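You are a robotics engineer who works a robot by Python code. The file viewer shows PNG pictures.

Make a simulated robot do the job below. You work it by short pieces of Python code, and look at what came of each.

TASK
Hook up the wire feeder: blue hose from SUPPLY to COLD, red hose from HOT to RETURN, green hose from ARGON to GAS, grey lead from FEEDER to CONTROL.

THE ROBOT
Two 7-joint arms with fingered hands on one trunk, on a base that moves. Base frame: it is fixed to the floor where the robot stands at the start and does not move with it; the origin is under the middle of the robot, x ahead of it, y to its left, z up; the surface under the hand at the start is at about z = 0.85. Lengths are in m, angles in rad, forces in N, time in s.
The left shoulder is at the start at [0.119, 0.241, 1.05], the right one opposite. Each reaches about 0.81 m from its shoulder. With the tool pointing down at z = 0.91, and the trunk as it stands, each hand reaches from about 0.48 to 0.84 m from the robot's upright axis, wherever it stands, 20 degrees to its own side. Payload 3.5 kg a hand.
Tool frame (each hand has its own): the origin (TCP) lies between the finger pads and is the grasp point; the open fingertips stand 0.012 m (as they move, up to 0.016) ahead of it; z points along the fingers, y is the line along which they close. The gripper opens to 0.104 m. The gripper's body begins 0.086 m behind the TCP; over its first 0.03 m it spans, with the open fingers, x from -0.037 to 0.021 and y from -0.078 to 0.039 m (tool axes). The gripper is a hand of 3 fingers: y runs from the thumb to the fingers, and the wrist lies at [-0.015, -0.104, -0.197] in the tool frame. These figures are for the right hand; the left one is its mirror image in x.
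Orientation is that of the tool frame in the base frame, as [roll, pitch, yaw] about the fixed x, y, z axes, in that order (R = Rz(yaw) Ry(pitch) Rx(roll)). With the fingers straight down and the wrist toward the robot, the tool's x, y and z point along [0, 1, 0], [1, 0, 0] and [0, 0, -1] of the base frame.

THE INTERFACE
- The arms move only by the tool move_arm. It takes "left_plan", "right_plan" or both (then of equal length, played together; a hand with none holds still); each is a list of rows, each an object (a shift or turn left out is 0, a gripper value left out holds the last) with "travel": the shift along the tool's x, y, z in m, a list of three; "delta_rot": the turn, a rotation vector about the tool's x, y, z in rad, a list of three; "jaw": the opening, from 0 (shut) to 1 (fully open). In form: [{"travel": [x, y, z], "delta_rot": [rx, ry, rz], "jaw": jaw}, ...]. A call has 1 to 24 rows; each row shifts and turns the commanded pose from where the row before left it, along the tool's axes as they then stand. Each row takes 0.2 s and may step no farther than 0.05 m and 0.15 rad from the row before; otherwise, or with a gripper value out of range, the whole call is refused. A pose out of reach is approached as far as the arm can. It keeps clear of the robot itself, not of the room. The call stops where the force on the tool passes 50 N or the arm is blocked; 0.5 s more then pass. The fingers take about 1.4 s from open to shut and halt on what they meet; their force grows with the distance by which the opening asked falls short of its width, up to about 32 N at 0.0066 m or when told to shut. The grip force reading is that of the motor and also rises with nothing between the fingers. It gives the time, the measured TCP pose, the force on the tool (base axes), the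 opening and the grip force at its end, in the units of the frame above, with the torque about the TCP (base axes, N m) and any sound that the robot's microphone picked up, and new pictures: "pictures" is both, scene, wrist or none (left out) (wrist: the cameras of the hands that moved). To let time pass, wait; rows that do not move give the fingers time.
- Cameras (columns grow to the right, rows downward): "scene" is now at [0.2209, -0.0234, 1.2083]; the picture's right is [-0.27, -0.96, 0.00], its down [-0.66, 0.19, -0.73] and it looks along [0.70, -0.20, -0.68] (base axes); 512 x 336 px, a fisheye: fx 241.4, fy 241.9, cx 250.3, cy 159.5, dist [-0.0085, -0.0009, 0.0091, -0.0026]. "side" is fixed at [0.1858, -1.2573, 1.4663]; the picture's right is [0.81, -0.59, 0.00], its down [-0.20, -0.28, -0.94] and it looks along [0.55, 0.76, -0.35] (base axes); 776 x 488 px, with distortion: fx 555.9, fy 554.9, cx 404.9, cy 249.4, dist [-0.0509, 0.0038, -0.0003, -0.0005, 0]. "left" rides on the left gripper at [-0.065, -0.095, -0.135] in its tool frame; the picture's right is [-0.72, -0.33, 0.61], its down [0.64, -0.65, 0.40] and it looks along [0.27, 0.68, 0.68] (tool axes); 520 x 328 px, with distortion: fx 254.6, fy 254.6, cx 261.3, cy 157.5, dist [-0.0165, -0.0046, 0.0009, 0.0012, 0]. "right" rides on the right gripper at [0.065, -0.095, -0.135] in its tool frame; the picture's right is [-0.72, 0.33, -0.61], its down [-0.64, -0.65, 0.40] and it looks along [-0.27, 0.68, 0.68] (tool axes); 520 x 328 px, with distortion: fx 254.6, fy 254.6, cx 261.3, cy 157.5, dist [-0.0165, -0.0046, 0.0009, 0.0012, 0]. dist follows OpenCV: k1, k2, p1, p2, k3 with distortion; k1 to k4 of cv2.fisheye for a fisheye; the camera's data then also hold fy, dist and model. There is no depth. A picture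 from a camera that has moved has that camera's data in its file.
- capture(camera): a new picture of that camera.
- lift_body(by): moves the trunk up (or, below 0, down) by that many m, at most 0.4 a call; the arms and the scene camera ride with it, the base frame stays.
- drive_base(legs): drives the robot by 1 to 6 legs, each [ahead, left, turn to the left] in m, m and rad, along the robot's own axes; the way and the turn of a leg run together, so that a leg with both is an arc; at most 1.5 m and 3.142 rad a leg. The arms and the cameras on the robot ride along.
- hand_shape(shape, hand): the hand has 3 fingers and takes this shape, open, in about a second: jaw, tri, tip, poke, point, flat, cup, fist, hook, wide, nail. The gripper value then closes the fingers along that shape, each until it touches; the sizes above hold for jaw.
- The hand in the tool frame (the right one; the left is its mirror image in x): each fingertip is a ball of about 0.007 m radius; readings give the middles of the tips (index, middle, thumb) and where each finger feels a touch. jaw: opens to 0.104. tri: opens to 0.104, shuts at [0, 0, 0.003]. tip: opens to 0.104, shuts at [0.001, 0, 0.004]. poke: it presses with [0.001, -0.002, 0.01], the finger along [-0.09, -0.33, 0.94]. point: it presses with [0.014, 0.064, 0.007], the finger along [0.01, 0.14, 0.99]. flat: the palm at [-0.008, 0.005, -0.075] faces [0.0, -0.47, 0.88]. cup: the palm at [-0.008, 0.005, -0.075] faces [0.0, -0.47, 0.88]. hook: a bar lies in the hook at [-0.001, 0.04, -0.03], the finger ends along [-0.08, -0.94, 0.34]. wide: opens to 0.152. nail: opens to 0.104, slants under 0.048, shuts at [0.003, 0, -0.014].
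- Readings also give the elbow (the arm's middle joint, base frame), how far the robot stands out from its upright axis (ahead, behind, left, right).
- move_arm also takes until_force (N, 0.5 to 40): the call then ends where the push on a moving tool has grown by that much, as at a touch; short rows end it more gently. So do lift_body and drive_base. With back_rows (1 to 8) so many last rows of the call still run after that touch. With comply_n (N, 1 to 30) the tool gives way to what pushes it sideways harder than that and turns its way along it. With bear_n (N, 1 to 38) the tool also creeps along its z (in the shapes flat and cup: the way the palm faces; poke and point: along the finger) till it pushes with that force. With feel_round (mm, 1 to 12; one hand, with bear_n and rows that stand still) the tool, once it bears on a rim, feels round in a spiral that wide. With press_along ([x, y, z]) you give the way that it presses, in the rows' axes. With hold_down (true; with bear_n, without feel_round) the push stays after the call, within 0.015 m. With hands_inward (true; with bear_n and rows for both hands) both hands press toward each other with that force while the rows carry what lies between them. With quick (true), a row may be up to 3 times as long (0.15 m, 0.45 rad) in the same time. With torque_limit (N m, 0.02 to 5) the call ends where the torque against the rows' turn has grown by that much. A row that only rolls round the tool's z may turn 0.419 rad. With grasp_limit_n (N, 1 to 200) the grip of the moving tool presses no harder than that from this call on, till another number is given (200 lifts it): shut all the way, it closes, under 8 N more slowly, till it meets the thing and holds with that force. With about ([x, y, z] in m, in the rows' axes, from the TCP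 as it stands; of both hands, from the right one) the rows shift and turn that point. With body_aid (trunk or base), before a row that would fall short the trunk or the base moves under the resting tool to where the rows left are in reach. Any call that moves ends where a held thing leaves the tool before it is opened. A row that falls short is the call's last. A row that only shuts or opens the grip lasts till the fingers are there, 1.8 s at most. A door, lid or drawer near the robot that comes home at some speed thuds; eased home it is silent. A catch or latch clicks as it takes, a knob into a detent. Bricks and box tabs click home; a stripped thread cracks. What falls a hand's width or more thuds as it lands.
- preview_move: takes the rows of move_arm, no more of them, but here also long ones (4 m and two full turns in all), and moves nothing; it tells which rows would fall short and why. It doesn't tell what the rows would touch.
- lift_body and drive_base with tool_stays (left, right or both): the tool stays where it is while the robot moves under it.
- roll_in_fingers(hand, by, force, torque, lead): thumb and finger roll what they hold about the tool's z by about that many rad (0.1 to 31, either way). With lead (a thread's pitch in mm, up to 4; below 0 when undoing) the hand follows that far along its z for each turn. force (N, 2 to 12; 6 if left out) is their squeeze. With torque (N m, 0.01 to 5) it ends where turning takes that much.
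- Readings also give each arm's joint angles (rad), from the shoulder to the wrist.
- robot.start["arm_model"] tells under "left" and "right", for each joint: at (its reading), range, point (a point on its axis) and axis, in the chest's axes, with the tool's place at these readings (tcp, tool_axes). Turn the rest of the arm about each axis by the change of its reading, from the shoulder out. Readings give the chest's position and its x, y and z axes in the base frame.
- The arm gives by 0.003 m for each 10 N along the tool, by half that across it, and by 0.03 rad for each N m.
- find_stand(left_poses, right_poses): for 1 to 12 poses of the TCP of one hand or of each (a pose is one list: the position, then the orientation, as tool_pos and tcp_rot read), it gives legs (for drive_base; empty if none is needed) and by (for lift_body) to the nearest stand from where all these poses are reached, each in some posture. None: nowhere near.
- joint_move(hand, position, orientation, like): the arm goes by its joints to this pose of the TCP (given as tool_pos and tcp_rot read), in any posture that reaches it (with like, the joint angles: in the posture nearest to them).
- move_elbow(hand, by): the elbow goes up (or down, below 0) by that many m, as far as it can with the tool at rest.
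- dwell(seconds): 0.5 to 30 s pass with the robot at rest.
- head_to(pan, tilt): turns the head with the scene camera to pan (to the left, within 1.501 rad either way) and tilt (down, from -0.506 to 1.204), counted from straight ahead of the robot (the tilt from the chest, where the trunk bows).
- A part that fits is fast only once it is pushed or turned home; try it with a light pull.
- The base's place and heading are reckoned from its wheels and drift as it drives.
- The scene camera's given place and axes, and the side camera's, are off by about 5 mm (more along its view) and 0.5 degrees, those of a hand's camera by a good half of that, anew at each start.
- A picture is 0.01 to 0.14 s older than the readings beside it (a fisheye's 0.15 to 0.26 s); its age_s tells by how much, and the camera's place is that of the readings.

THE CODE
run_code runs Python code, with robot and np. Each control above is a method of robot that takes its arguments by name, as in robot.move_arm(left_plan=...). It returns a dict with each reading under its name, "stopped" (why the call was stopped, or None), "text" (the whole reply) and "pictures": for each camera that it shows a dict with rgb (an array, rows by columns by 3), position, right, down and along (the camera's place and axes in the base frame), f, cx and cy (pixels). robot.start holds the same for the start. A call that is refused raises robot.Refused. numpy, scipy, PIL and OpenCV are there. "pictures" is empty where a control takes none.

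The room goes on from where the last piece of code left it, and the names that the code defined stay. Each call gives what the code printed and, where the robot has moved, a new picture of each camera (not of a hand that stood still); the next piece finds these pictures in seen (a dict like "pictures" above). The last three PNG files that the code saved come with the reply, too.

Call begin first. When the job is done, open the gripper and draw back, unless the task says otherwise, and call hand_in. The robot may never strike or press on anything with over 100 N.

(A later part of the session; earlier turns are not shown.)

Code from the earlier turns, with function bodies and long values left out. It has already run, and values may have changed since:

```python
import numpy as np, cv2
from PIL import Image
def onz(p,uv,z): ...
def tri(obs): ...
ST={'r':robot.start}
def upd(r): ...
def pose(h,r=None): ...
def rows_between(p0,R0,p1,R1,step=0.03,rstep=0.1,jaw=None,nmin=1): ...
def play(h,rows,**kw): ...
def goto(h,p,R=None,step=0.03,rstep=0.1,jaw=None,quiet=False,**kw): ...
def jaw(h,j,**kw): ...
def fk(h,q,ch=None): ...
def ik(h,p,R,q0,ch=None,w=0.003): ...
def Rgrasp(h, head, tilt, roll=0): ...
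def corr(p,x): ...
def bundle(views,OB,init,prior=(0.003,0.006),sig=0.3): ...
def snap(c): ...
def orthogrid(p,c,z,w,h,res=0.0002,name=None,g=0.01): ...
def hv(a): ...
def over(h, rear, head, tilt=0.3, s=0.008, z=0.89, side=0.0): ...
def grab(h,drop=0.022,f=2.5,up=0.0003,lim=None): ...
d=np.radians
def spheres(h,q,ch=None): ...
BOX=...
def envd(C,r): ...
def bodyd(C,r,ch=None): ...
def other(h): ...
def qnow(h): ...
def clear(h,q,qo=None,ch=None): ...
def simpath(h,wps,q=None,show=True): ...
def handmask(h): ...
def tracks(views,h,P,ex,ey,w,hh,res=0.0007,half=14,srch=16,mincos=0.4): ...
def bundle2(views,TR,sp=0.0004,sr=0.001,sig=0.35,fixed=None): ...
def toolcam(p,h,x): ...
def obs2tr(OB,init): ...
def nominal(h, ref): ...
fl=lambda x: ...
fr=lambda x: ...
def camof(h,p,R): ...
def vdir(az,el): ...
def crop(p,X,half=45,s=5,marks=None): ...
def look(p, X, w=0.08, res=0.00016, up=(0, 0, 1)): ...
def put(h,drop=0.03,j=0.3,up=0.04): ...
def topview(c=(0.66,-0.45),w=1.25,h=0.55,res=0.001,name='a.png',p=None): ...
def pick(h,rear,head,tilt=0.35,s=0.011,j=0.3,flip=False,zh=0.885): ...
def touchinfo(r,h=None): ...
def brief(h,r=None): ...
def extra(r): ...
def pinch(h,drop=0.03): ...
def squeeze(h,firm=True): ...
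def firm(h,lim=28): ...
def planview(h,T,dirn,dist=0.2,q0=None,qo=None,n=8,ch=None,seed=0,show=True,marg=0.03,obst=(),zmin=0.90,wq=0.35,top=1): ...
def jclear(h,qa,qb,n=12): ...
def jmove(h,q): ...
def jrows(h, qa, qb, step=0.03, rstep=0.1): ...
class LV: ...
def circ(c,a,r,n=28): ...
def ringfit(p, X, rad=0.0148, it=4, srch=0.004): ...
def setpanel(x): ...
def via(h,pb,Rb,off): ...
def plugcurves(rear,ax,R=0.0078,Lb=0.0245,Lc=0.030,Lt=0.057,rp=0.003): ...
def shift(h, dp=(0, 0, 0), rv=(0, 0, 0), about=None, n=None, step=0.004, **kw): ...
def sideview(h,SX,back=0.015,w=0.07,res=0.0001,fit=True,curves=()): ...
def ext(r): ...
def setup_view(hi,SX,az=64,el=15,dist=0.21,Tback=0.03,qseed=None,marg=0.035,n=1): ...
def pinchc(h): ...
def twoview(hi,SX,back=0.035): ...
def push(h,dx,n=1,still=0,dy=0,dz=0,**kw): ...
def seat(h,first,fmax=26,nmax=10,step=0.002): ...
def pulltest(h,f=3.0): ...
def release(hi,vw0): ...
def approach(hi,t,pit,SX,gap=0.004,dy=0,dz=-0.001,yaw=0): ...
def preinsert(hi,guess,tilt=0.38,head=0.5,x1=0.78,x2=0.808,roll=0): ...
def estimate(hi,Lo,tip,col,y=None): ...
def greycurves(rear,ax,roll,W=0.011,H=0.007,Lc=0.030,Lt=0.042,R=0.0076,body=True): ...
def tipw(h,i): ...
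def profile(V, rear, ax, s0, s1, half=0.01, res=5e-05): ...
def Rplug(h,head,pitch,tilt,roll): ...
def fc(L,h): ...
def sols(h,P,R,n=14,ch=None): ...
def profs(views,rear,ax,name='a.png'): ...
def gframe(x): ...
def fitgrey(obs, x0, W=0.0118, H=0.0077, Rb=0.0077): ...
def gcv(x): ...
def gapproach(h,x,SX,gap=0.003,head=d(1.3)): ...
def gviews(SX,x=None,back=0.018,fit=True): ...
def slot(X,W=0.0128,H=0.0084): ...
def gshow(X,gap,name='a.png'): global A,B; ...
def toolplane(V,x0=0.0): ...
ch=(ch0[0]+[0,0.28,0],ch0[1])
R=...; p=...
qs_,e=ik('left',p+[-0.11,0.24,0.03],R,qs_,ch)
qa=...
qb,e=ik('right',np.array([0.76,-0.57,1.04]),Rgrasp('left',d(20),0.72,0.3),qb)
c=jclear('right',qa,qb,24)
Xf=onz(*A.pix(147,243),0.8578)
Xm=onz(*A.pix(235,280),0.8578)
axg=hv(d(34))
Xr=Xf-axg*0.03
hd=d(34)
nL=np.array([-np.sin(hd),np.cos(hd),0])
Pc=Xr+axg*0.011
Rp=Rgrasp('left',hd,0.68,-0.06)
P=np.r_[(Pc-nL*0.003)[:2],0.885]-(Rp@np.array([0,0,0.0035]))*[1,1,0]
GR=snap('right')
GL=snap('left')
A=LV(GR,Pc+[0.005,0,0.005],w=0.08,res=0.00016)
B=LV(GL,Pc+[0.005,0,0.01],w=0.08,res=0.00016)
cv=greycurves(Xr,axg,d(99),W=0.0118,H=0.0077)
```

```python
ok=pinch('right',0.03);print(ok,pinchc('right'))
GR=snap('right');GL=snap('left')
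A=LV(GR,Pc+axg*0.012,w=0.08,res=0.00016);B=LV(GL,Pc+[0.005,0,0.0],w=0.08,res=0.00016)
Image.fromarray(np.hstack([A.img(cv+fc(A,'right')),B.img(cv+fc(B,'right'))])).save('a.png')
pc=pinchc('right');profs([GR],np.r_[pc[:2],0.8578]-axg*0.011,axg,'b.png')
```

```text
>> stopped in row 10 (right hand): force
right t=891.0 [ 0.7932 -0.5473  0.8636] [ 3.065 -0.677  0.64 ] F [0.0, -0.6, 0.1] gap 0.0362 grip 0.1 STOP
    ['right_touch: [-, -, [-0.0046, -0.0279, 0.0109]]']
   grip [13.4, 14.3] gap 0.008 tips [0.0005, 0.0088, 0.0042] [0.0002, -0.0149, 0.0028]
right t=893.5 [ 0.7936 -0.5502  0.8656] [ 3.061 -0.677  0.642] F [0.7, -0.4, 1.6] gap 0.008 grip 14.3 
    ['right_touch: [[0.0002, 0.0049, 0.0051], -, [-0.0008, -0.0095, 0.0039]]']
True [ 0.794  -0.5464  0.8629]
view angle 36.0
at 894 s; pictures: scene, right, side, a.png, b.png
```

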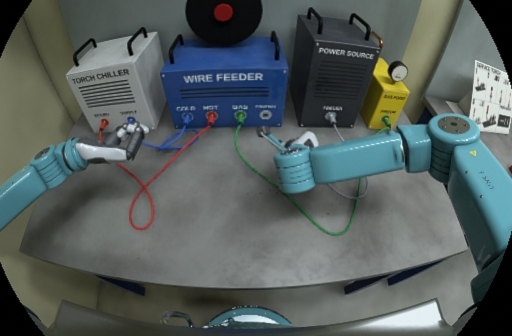

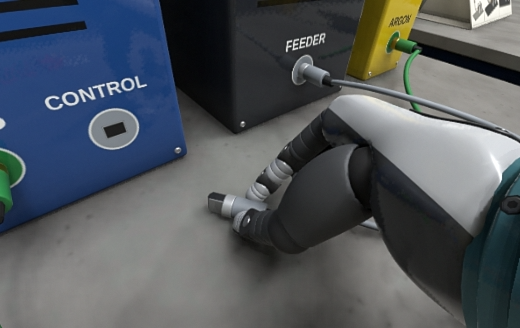

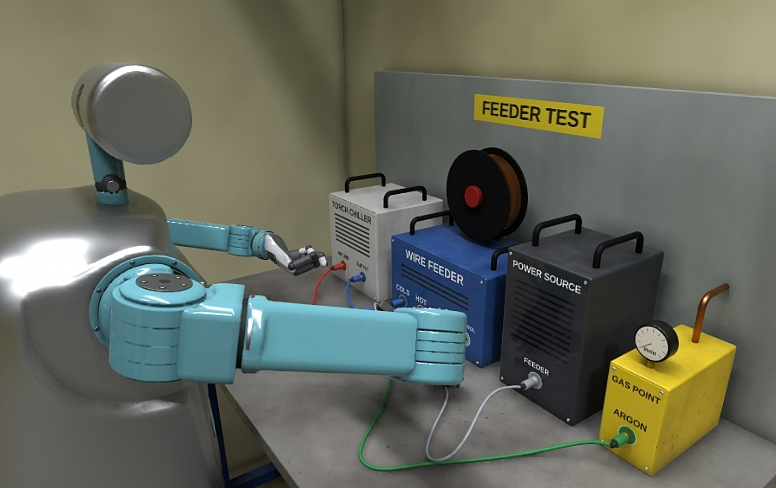

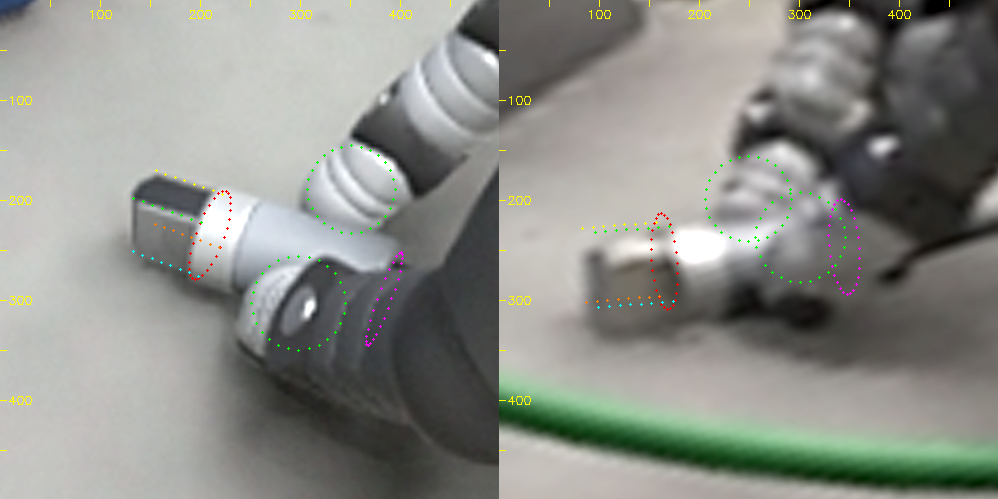

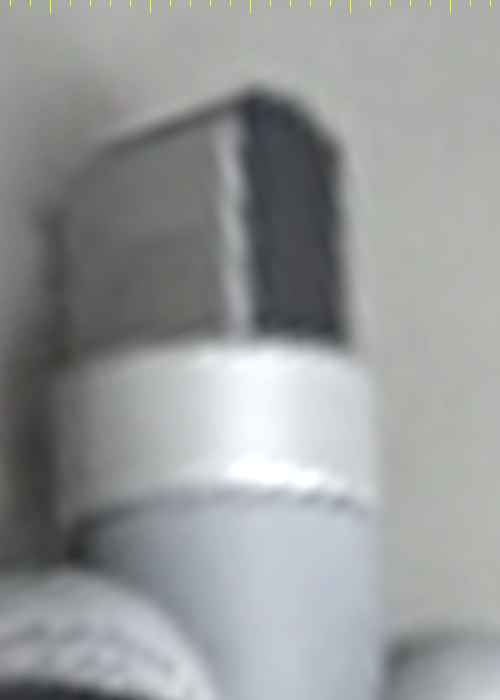

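```python
r=shift('right',[0,0,0.02],step=0.004);touchinfo(r,'right');print(r['right_fingertips'])
if r['right_finger_gap']>0.005 and not r['stopped']:
    Rt=Rgrasp('left',d(1.3),0.68,1.34)
    simpath('right',[([0.80,-0.53,0.915],Rgrasp('left',d(20),0.68,0.4)),([0.81,-0.495,0.915],Rt)])
    r=goto('right',[0.80,-0.53,0.915],Rgrasp('left',d(20),0.68,0.4),step=0.008,rstep=0.06)
    if not r['stopped']: r=goto('right',[0.81,-0.495,0.915],Rt,step=0.008,rstep=0.06)
    touchinfo(r,'right');print(r['right_fingertips'],qnow('right').round(2))
GL=snap('left');GR=snap('right');pc=pinchc('right')
A=LV(GR,pc+[0.012,0,0.0],w=0.08,res=0.00016);B=LV(GL,pc+[0.012,0,0.0],w=0.08,res=0.00016)
cv=greycurves(pc-hv(d(1.3))*0.011,hv(d(1.3)),0,W=0.0118,H=0.0077)
Image.fromarray(np.hstack([A.img(cv),B.img(cv)])).save('a.png')
```

```text
right t=895.7 [ 0.7933 -0.547   0.8828] [ 3.061 -0.677  0.642] F [0.6, 0.2, 0.0] gap 0.008 grip 13.8 
    ['right_touch: [[-0.0002, 0.0046, 0.0055], -, [-0.001, -0.0101, 0.0045]]']
[[0.0005, 0.0088, 0.0042], [-0.0091, -0.003, -0.0579], [0.0002, -0.0149, 0.0028]]
  q [ 1.51  0.47 -1.67  1.77 -2.42  1.44 -0.13] err 0.0000 clear env/arm/body [0.029 0.207 0.177]
  q [ 1.2   0.64 -1.36  1.73 -2.28  0.83  0.22] err 0.0000 clear env/arm/body [0.039 0.247 0.193]
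right t=897.9 [ 0.7996 -0.5294  0.9172] [-2.64  -0.619  0.044] F [0.2, 0.0, -0.1] gap 0.008 grip 13.7 
   >> stopped in row 15 (right hand): the held thing left the tool; the commanded pose is now the measured one
right t=901.2 [ 0.8065 -0.5048  0.9137] [-1.919 -0.301 -0.538] F [-0.1, 0.4, 0.4] gap 0.0 grip 3.7 STOP
    []
[[0.0022, 0.0043, 0.004], [-0.0093, -0.0034, -0.047], [-0.0017, -0.0078, 0.0026]] [ 1.27  0.62 -1.4   1.76 -2.3   1.    0.13]
at 901 s; pictures: scene, right, side, a.png
```

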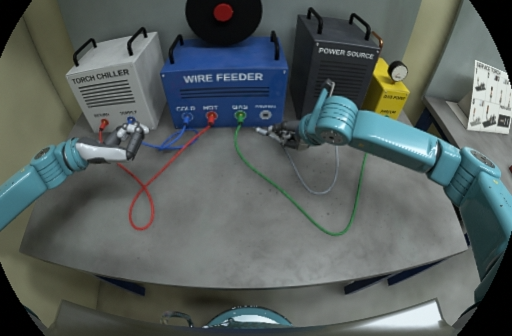

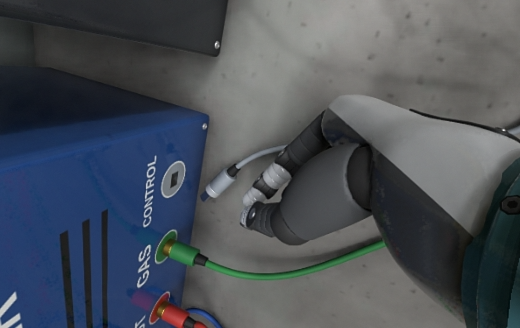

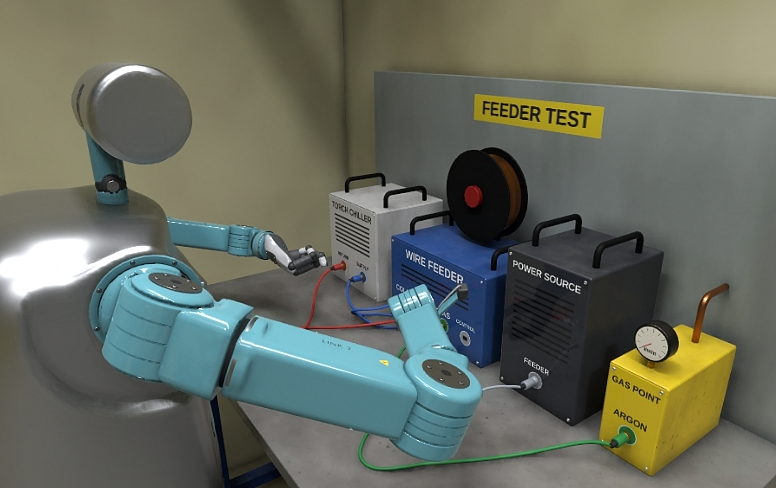

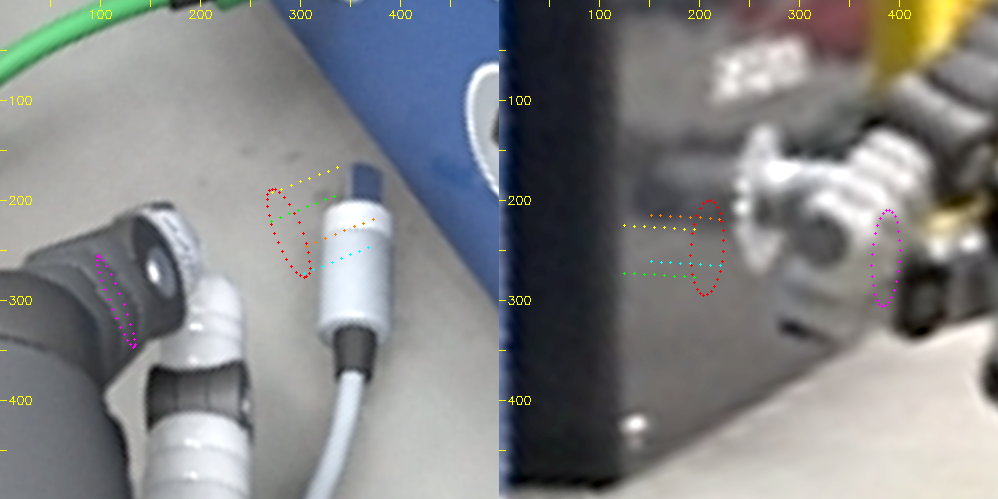

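```python
G1=GR
goto('right',[0.79,-0.53,0.95],Rgrasp('left',d(20),0.68,0.6),step=0.015,jaw=0.6)
G2=snap('right');C0=onz(G1,[221,185],0.859);print(C0)
A=LV(G1,C0,w=0.07,res=0.00014);B=LV(G2,C0,w=0.07,res=0.00014)
Image.fromarray(np.hstack([A.img(),B.img()])).save('a.png')
```

```text
right t=903.0 [ 0.7903 -0.5303  0.9492] [-2.419 -0.548 -0.077] F [-0.1, 0.4, -0.1] gap 0.0592 grip 0.0 
[ 0.8536 -0.4794  0.859 ]
at 903 s; pictures: scene, right, side, a.png
```

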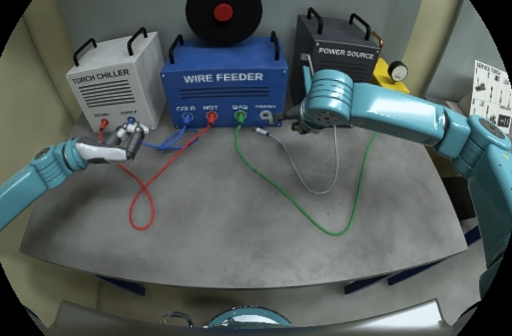

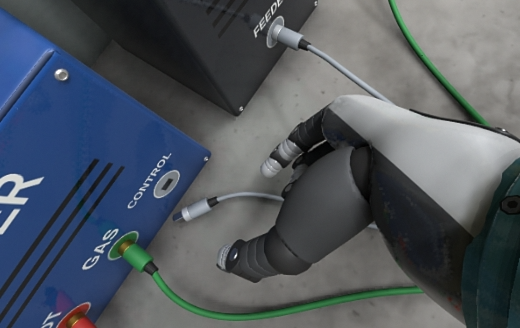

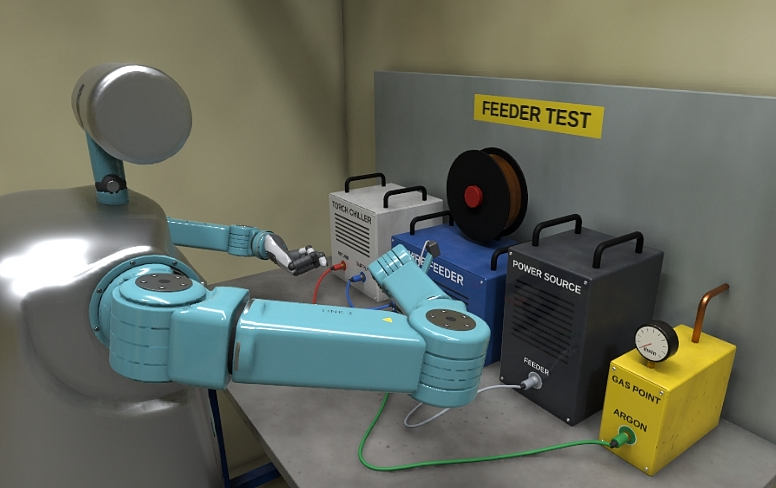

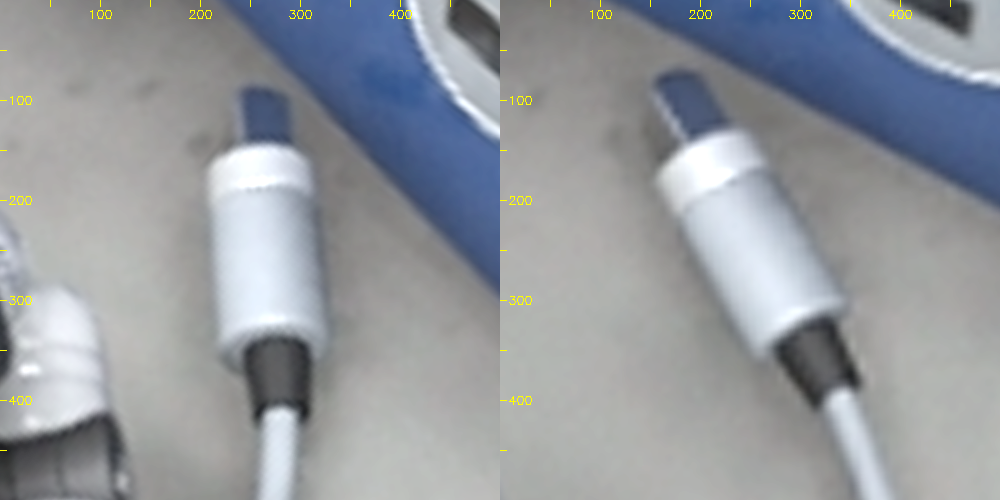

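```python
Xr=onz(*B.pix(302,335),0.859);Xf=onz(*B.pix(203,163),0.859);print(Xr,Xf,np.linalg.norm(Xf-Xr))
Xr1=onz(*A.pix(273,352),0.859);Xf1=onz(*A.pix(260,168),0.859);print(Xr1,Xf1,np.linalg.norm(Xf1-Xr1))
axg=(Xf-Xr+Xf1-Xr1);axg/=np.linalg.norm(axg);hd=np.arctan2(axg[1],axg[0]);print(np.degrees(hd))
Xr=(Xr+Xr1)/2
profs([G1,G2],Xr,axg,'b.png')
u=ringfit(G2,[0.881,-0.491,0.899],rad=0.0155,srch=0.008);u=ringfit(G2,u[1],rad=0.0155);u1=ringfit(G1,u[1],rad=0.0155,srch=0.006);u1=ringfit(G1,u1[1],rad=0.0155);print(u,u1)
uL=ringfit(GL,u[1],rad=0.0155,srch=0.008);print(uL,tri([(G1,u1[0]),(G2,u[0])]))
Pc=Xr+axg*0.011
for tl in (0.6,0.68):
    q,e=ik('right',np.r_[Pc[:2],0.864],Rgrasp('left',hd,tl,0),qnow('right'));C,r_=spheres('right',q);B0=BOX[0];BOX[0]=((9,9,9),(10,10,10));print(q.round(2),e,envd(C,r_)[:7].round(3),C[:7].round(3));BOX[0]=B0
```

```text
[ 0.8469 -0.4923  0.859 ] [ 0.8612 -0.4664  0.859 ] 0.029682815752642446
[ 0.8471 -0.495   0.859 ] [ 0.8626 -0.4681  0.859 ] 0.031103487539277858
60.51294121714394
view angle 2.8
view angle 11.5
(array([166.5731, 183.5622]), array([ 0.881 , -0.4884,  0.898 ]), 0.015302480209253108, 49) (array([173.3438, 178.671 ]), array([ 0.881 , -0.4906,  0.8984]), 0.015227038327558713, 59)
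(array([380.2909,  90.215 ]), array([ 0.881 , -0.4932,  0.8997]), 0.013, 20) (array([ 0.8839, -0.4873,  0.8933]), array([ 0.3,  0.1, -0.2, -0.3]))
[ 1.52  0.35 -1.88  1.46 -2.67  0.94 -0.73] 5.022794121122803e-05 [0.007 0.017 0.062 0.102 0.133 0.1   0.133] [[ 0.847 -0.494  0.881]
 [ 0.827 -0.509  0.914]
 [ 0.782 -0.517  0.948]
 [ 0.737 -0.526  0.982]
 [ 0.701 -0.541  1.018]
 [ 0.759 -0.457  1.012]
 [ 0.726 -0.485  1.027]]
[ 1.49  0.38 -1.88  1.48 -2.77  0.9  -0.64] 4.6668164996638e-05 [0.008 0.019 0.065 0.107 0.139 0.106 0.14 ] [[ 0.846 -0.495  0.88 ]
 [ 0.825 -0.512  0.911]
 [ 0.779 -0.523  0.943]
 [ 0.732 -0.534  0.974]
 [ 0.695 -0.551  1.008]
 [ 0.753 -0.467  1.01 ]
 [ 0.719 -0.496  1.021]]
at 903 s; pictures: b.png
```

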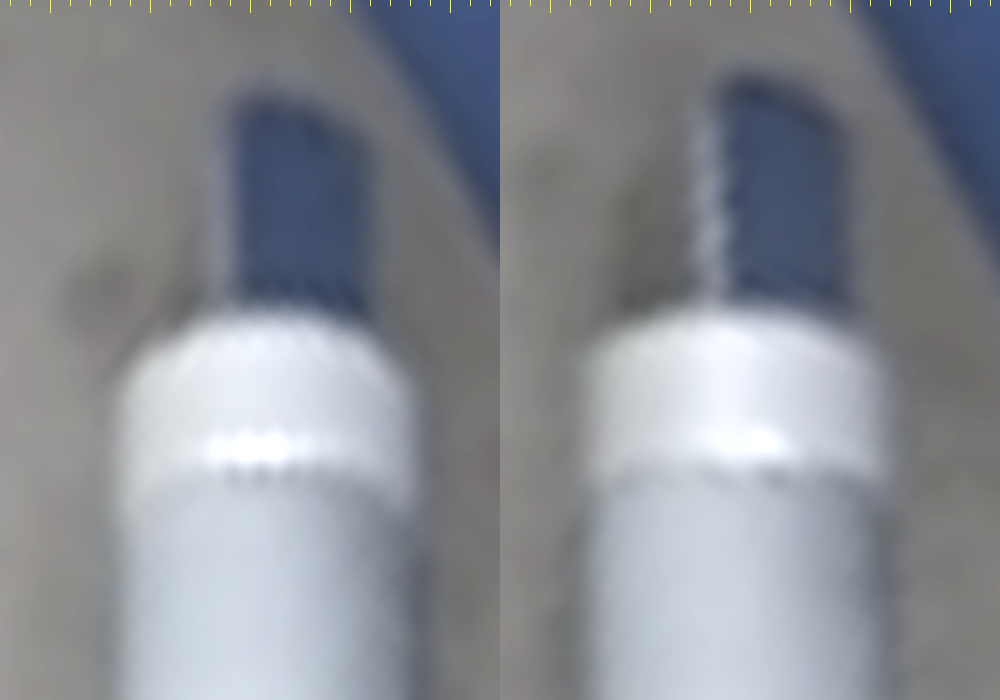

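```python
Rp=Rgrasp('left',d(38),0.66,0.02)
P=np.r_[Pc[:2],0.885]-(Rp@np.array([0,0,0.0035]))*[1,1,0]
simpath('right',[(P+[-0.015,-0.01,0.04],Rp),(P,Rp)])
goto('right',P+[-0.015,-0.01,0.04],Rp,step=0.015,jaw=0.27);jaw('right',0.27)
r=goto('right',P,Rp,step=0.006,until_force=3);print(pinchc('right'),Pc)
GR=snap('right');A=LV(GR,Pc+axg*0.008+[0,0,0.005],w=0.08,res=0.00016)
cv=greycurves(Xr,axg,d(102),W=0.0118,H=0.0077)
Image.fromarray(A.img(cv+fc(A,'right'))).save('a.png')
```

```text
q [ 1.58  0.31 -1.8   1.62 -2.59  1.41 -0.44] err 0.0000 clear env/arm/body [0.028 0.17  0.185]
  q [ 1.51  0.23 -1.83  1.45 -2.64  1.32 -0.43] err 0.0000 clear env/arm/body [0.013 0.165 0.18 ]
right t=904.9 [ 0.8348 -0.4957  0.9269] [-3.116 -0.664  0.641] F [0.4, 0.7, -0.4] gap 0.0293 grip 0.1 
right t=905.3 [ 0.835  -0.4955  0.9268] [-3.114 -0.663  0.641] F [0.0, -0.1, -0.1] gap 0.0285 grip 0.0 
right t=907.7 [ 0.8492 -0.4851  0.8842] [-3.119 -0.659  0.649] F [0.1, 0.0, 0.0] gap 0.0285 grip 0.1 
[ 0.8507 -0.4836  0.8815] [ 0.8524 -0.4841  0.859 ]
at 908 s; pictures: scene, right, side, a.png
```

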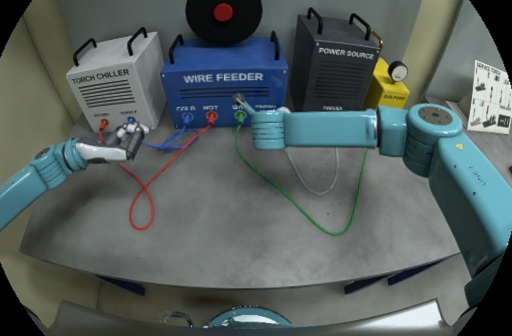

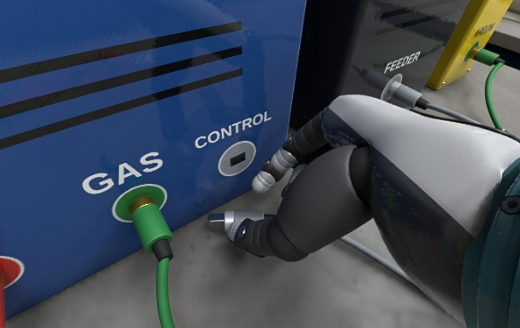

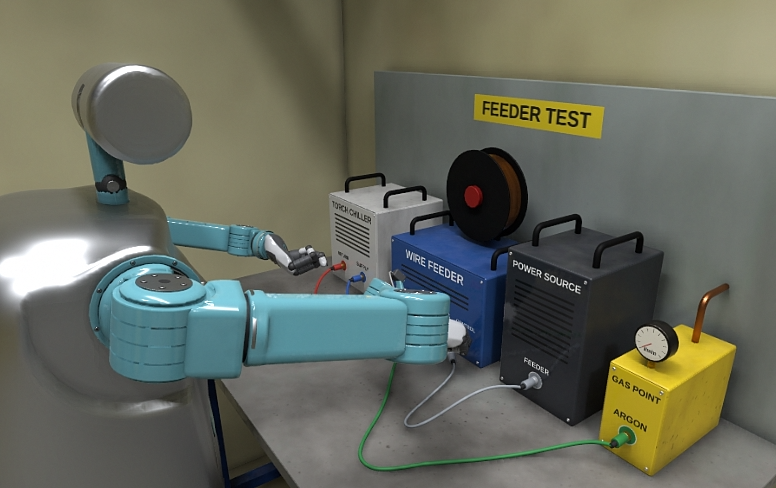

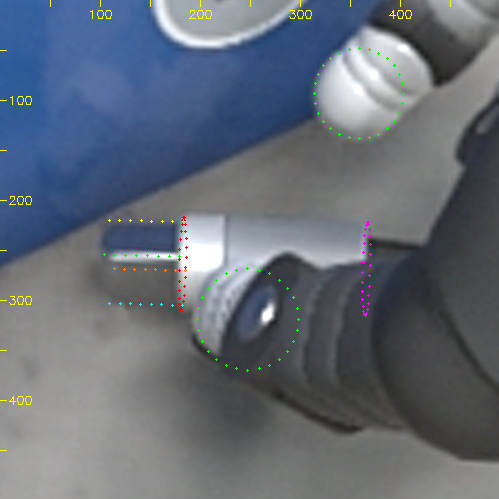

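```python
def deep(h):
    r=ST['r'];ft=np.array(r[h+'_fingertips']);print('   tips',ft[0],ft[2],'F',r[h+'_contact_force'],'z %.4f'%pinchc(h)[2]);touchinfo(r,h)
r=shift('right',[0.001,0,-0.026],step=0.002,until_force=3);deep('right')
r=play('right',rows_between(np.zeros(3),pose('right')[1],np.array([0,0,-0.0012]),pose('right')[1])+[{}]*2);deep('right')
r=play('right',[{'jaw':0.0}],grasp_limit_n=8);r=play('right',[{'jaw':0.0}]*3);brief('right');deep('right')
GR=snap('right');A=LV(GR,Pc+axg*0.008,w=0.08,res=0.00016)
Image.fromarray(A.img(cv+fc(A,'right'))).save('a.png')
```

```text
>> stopped in row 14 (right hand): force
right t=911.1 [ 0.8511 -0.4858  0.8618] [-3.122 -0.656  0.656] F [-0.2, -0.2, 1.7] gap 0.0291 grip 0.0 STOP
   tips [0.0002 0.0205 0.0035] [-0.0003 -0.0221  0.0031] F [-0.2, -0.2, 1.7] z 0.8592
    ['right_touch: [[-0.0043, 0.0225, 0.0109], -, [-0.0065, -0.0245, 0.0108]]']
   tips [0.0002 0.0205 0.0035] [-0.0003 -0.0221  0.0031] F [-0.4, -0.7, 3.2] z 0.8593
    ['right_touch: [[-0.0047, 0.0224, 0.0107], -, -]']
right t=914.1 [ 0.8521 -0.4872  0.8602] [-3.121 -0.657  0.654] F [-0.5, 0.8, 3.0] gap 0.014 grip 8.0 
   tips [0.0012 0.0108 0.0043] [ 0.0014 -0.0159  0.0034] F [-0.5, 0.8, 3.0] z 0.8580
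    ['right_touch: [[-0.0012, 0.0065, 0.0042], -, [0.0003, -0.0115, 0.0052]]']
at 914 s; pictures: scene, right, side, a.png
```

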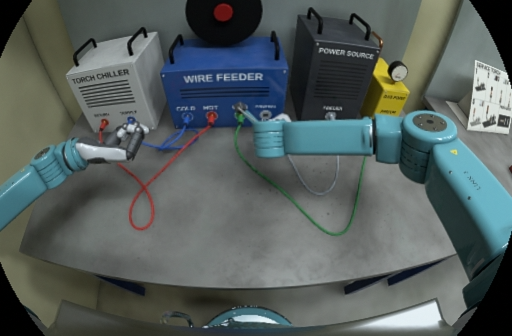

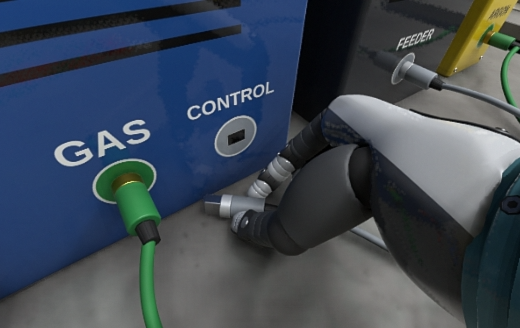

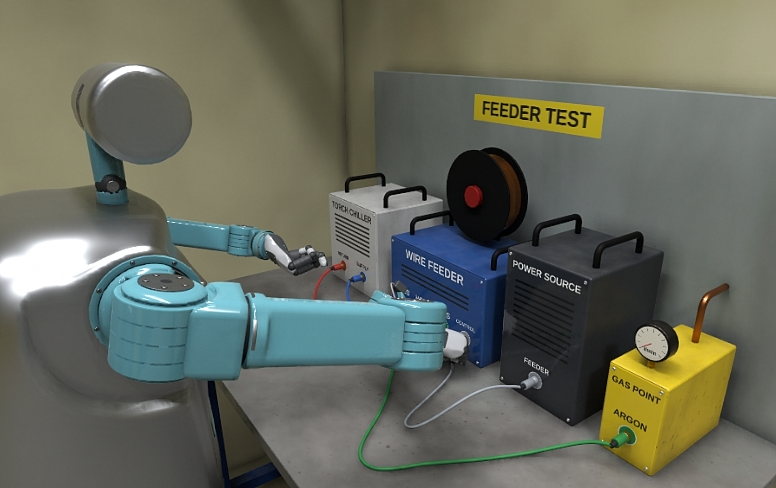

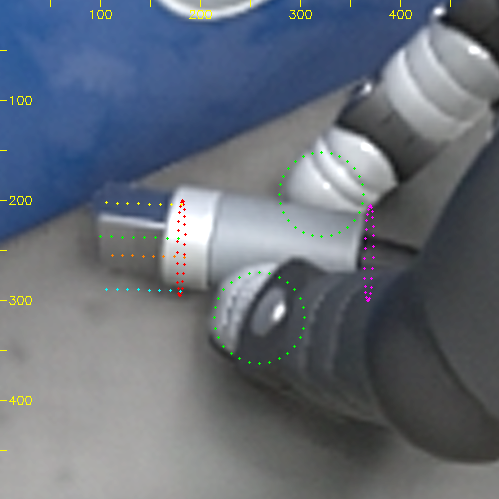

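```python
r=play('right',[{'jaw':0.0}]*2,grasp_limit_n=12);deep('right')
r=shift('right',[-0.003,-0.002,0.007],step=0.002);deep('right')
r=goto('right',[0.805,-0.51,0.869],Rgrasp('left',d(20),0.66,0.02),step=0.005);deep('right')
GR=snap('right');pc=pinchc('right');A=LV(GR,pc+hv(d(25))*0.012,w=0.08,res=0.00016)
cv=greycurves(pc-hv(d(20))*0.011,hv(d(20)),d(102),W=0.0118,H=0.0077)
Image.fromarray(A.img(cv+fc(A,'right'))).save('a.png')
```

```text
tips [0.0009 0.0099 0.0043] [ 0.0009 -0.0148  0.003 ] F [0.0, -0.2, 2.2] z 0.8579
    ['right_touch: [[-0.0005, 0.0067, 0.0043], -, [0.0001, -0.0109, 0.0054]]']
right t=915.8 [ 0.8499 -0.4881  0.8689] [-3.121 -0.657  0.654] F [0.3, -0.2, -0.4] gap 0.0127 grip 5.3 
   tips [0.0012 0.011  0.0034] [ 0.0002 -0.016   0.0027] F [0.3, -0.2, -0.4] z 0.8670
    ['right_touch: [[0.0002, 0.0068, 0.0038], -, [0.0001, -0.0096, 0.0047]]']
right t=918.2 [ 0.8044 -0.5096  0.8692] [-3.112 -0.659  0.328] F [-0.9, 0.5, -0.1] gap 0.0125 grip 5.1 
   tips [0.0012 0.011  0.0034] [-0.0003 -0.0147  0.0025] F [-0.9, 0.5, -0.1] z 0.8672
    ['right_touch: [[-0.0005, 0.0066, 0.0027], -, [0.0001, -0.0103, 0.005]]']
at 918 s; pictures: scene, right, side, a.png
```

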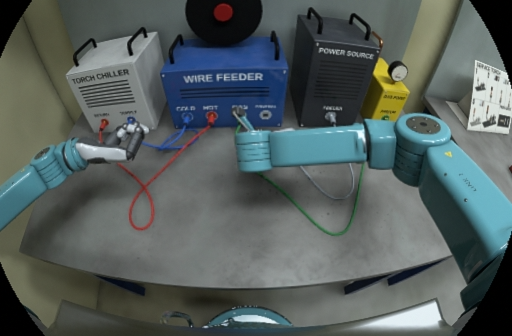

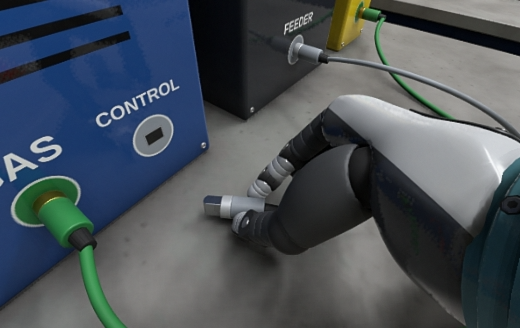

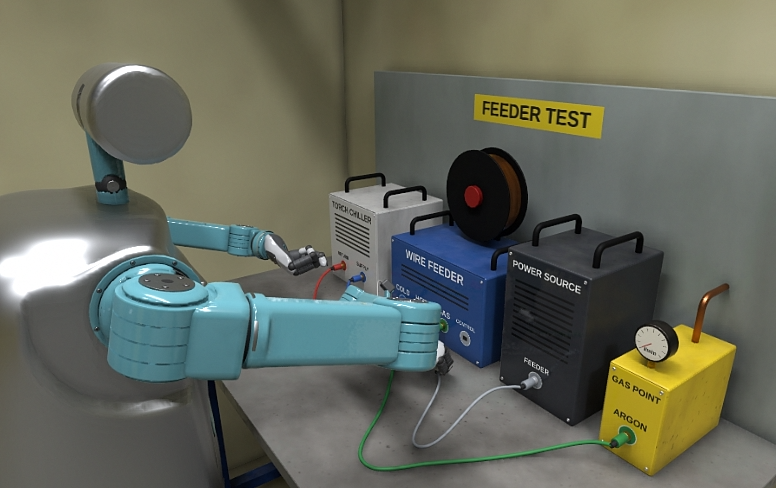

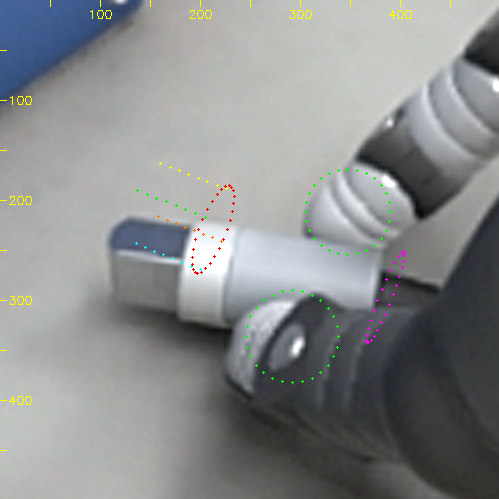

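```python
r=shift('right',[0,0,-0.012],step=0.002,until_force=2.5)
jaw('right',0.33)
shift('right',[0,0,0.025],step=0.006)
shift('right',-hv(d(30))*0.02+[0,0,0.01],step=0.01);jaw('right',0.9)
G1=snap('right')
shift('right',np.array([-np.sin(d(30)),np.cos(d(30)),0])*0.015+hv(d(30))*0.025+[0,0,0.01],step=0.015);G2=snap('right')
C0=pc*[1,1,0]+hv(d(35))*0.008+[0,0,0.858]
A=LV(G1,C0,w=0.07,res=0.00014);B=LV(G2,C0,w=0.07,res=0.00014)
Image.fromarray(np.hstack([A.img(),B.img()])).save('a.png')
```

```text
>> stopped in row 6 (right hand): force
right t=919.9 [ 0.8032 -0.5091  0.8617] [-3.112 -0.659  0.328] F [-0.5, 0.1, 0.8] gap 0.0126 grip 7.4 STOP
right t=921.7 [ 0.8033 -0.509   0.8611] [-3.112 -0.657  0.328] F [0.3, 0.2, 0.4] gap 0.0322 grip 0.1 
right t=923.3 [ 0.8033 -0.5101  0.8857] [-3.113 -0.657  0.329] F [0.0, -0.1, -0.4] gap 0.0368 grip 0.0 
right t=924.3 [ 0.7865 -0.5195  0.8965] [-3.111 -0.66   0.329] F [0.3, 1.0, -0.6] gap 0.0368 grip 0.0 
right t=925.3 [ 0.7867 -0.5194  0.8965] [-3.112 -0.658  0.328] F [-0.2, 0.1, 0.2] gap 0.0939 grip 0.1 
right t=926.3 [ 0.7996 -0.4928  0.9054] [-3.113 -0.658  0.327] F [-0.8, -0.5, 0.7] gap 0.094 grip 0.0
at 926 s; pictures: scene, right, side, a.png
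```

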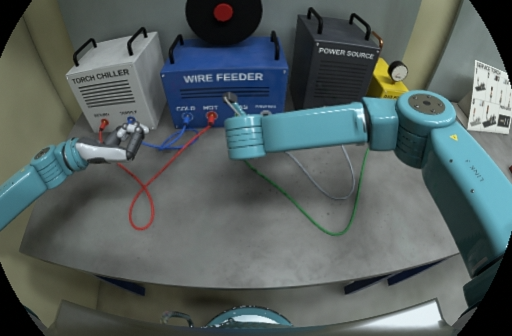

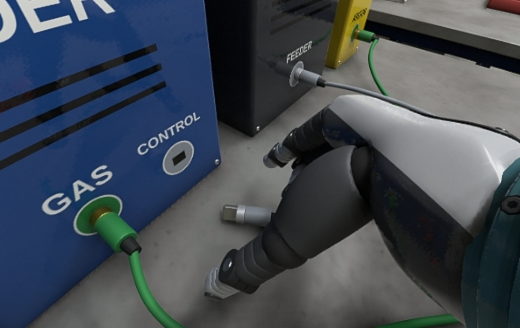

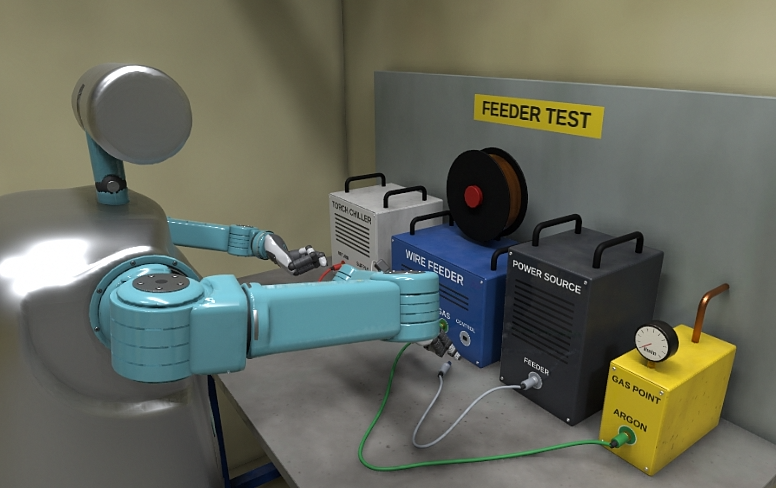

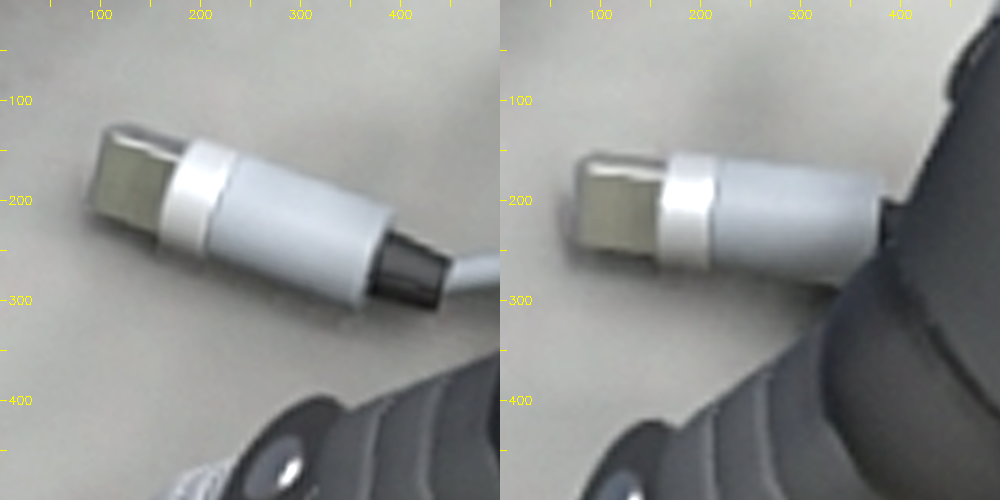

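```python
Xr=onz(*A.pix(377,257),0.8578);Xf=onz(*A.pix(175,194),0.8578);print(Xr,Xf,np.linalg.norm(Xf-Xr))
Xr1=onz(*B.pix(378,230),0.8578);Xf1=onz(*B.pix(167,210),0.8578);print(Xr1,Xf1,np.linalg.norm(Xf1-Xr1))
axg=(Xf-Xr+Xf1-Xr1);axg/=np.linalg.norm(axg);hd=np.arctan2(axg[1],axg[0]);print(np.degrees(hd));Xr=(Xr+Xr1)/2
profs([G1,G2],Xr,axg,'b.png')
Pc=Xr+axg*0.012;Rp=Rgrasp('left',hd,0.66,0.02)
P=np.r_[Pc[:2],0.883]-(Rp@np.array([0,0,0.0035]))*[1,1,0]
goto('right',P+[0,0,0.02],Rp,step=0.012,jaw=0.27);jaw('right',0.27)
goto('right',P,Rp,step=0.008);print(pinchc('right'),Pc)
GR=snap('right');A=LV(GR,Pc+axg*0.008+[0,0,0.005],w=0.08,res=0.00016)
cv=greycurves(Xr,axg,d(120),W=0.0118,H=0.0077)
Image.fromarray(A.img(cv+fc(A,'right'))).save('a.png')
```

```text
[ 0.8013 -0.5164  0.8578] [ 0.8262 -0.4991  0.8578] 0.030314481654161705
[ 0.8006 -0.5166  0.8578] [ 0.8257 -0.5001  0.8578] 0.030049801227276168
34.04126310190921
view angle 29.4
view angle 31.3
right t=927.4 [ 0.8108 -0.512   0.9031] [-3.119 -0.656  0.58 ] F [-0.3, 0.4, -0.2] gap 0.039 grip 0.0 
right t=928.2 [ 0.8106 -0.512   0.9028] [-3.114 -0.656  0.572] F [0.2, 0.5, -0.5] gap 0.0278 grip 0.0 
right t=929.3 [ 0.8094 -0.51    0.8823] [-3.122 -0.665  0.587] F [-1.2, 0.7, 0.3] gap 0.0274 grip 0.0 
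[ 0.8104 -0.5084  0.8789] [ 0.8109 -0.5098  0.8578]
at 929 s; pictures: scene, right, side, b.png, a.png
```

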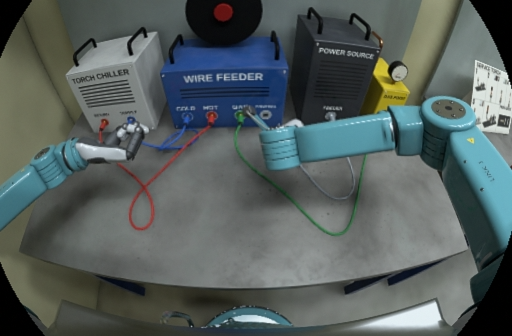

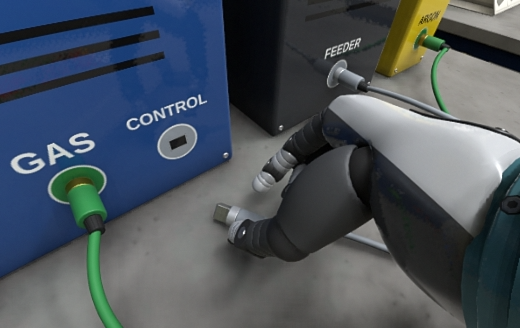

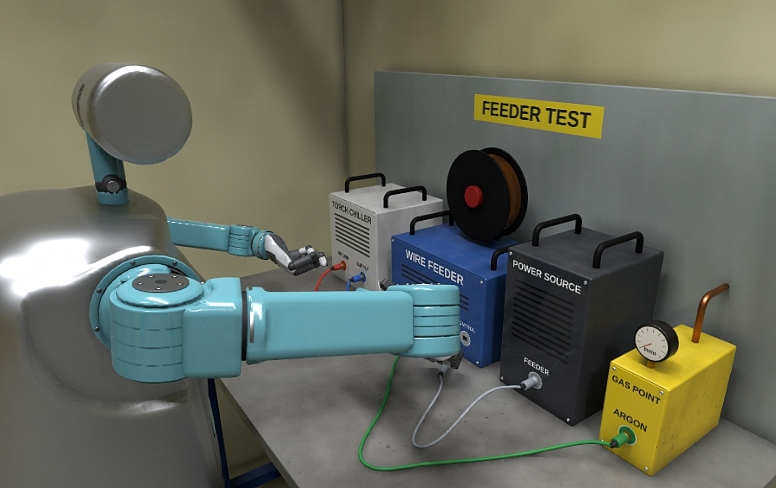

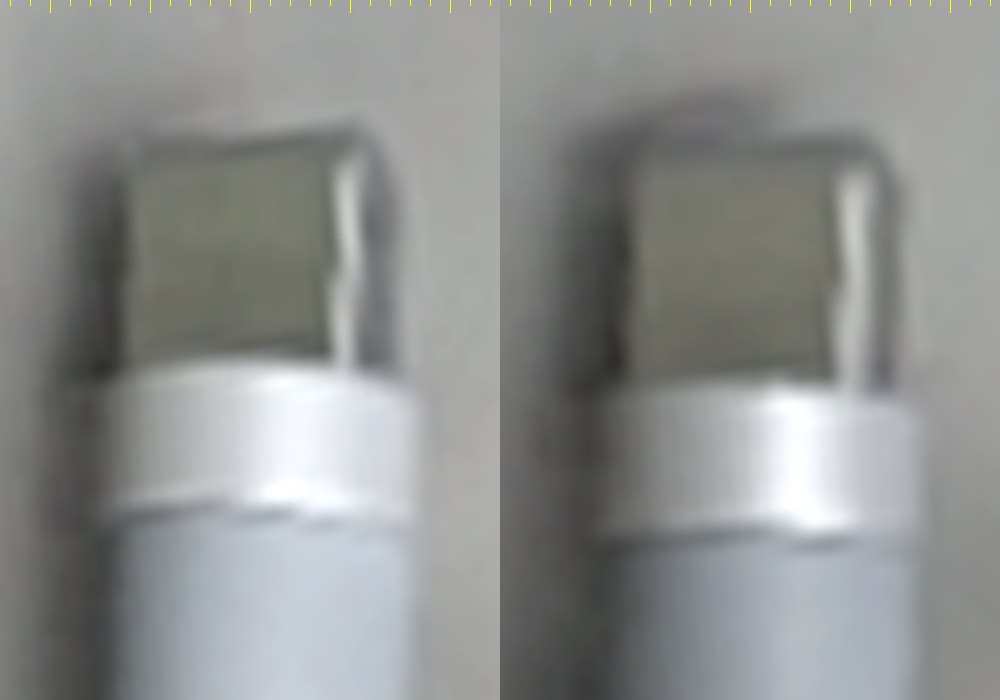

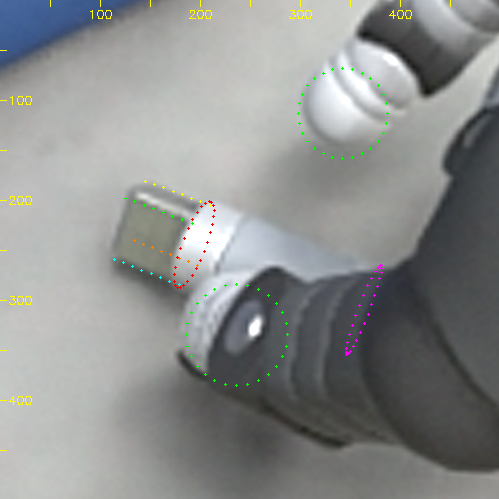

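```python
r=shift('right',[0,-0.0005,-0.026],step=0.002,until_force=3);deep('right')
r=play('right',rows_between(np.zeros(3),pose('right')[1],np.array([0,0,-0.0014]),pose('right')[1])+[{}]*2);deep('right')
r=play('right',[{'jaw':0.0}],grasp_limit_n=8);r=play('right',[{'jaw':0.0}]*3);brief('right');deep('right')
r=play('right',[{'jaw':0.0}]*3,grasp_limit_n=14);brief('right');deep('right')
GR=snap('right');A=LV(GR,Pc+axg*0.008,w=0.08,res=0.00016)
cv=greycurves(Xr,axg,d(130),W=0.0118,H=0.0077)
Image.fromarray(A.img(cv+fc(A,'right'))).save('a.png');profs([GR],Xr,axg,'b.png')
```

```text
>> stopped in row 14 (right hand): force
right t=932.8 [ 0.8086 -0.5107  0.864 ] [-3.124 -0.665  0.588] F [-0.1, 0.6, 2.0] gap 0.0275 grip 0.0 STOP
   tips [-0.0005  0.0208  0.0044] [-0.0009 -0.0222  0.0031] F [-0.1, 0.6, 2.0] z 0.8606
    ['right_touch: [[-0.0048, 0.0225, 0.011], -, -]']
   tips [-0.0005  0.0208  0.0044] [-0.0009 -0.0222  0.0031] F [-0.9, -0.5, 4.2] z 0.8591
    ['right_touch: [[-0.005, 0.0221, 0.01], -, [-0.005, -0.0233, 0.0114]]']
right t=935.6 [ 0.8094 -0.5119  0.8613] [-3.124 -0.666  0.592] F [-0.9, 0.1, 3.0] gap 0.0135 grip 8.2 
   tips [0.0002 0.0137 0.0032] [ 0.002  -0.0136  0.0034] F [-0.9, 0.1, 3.0] z 0.8594
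    ['right_touch: [[-0.001, 0.0099, 0.0057], -, [0.0004, -0.0077, 0.0043]]']
right t=936.4 [ 0.8091 -0.5118  0.8611] [-3.121 -0.665  0.589] F [-0.4, 0.1, 2.3] gap 0.0125 grip 13.8 
   tips [0.0008 0.0132 0.0041] [ 0.0003 -0.0124  0.0031] F [-0.4, 0.1, 2.3] z 0.8586
    ['right_touch: [[0.0013, 0.0088, 0.0037], -, [0.0001, -0.0083, 0.0048]]']
view angle 31.8
at 936 s; pictures: scene, right, side, a.png, b.png
```

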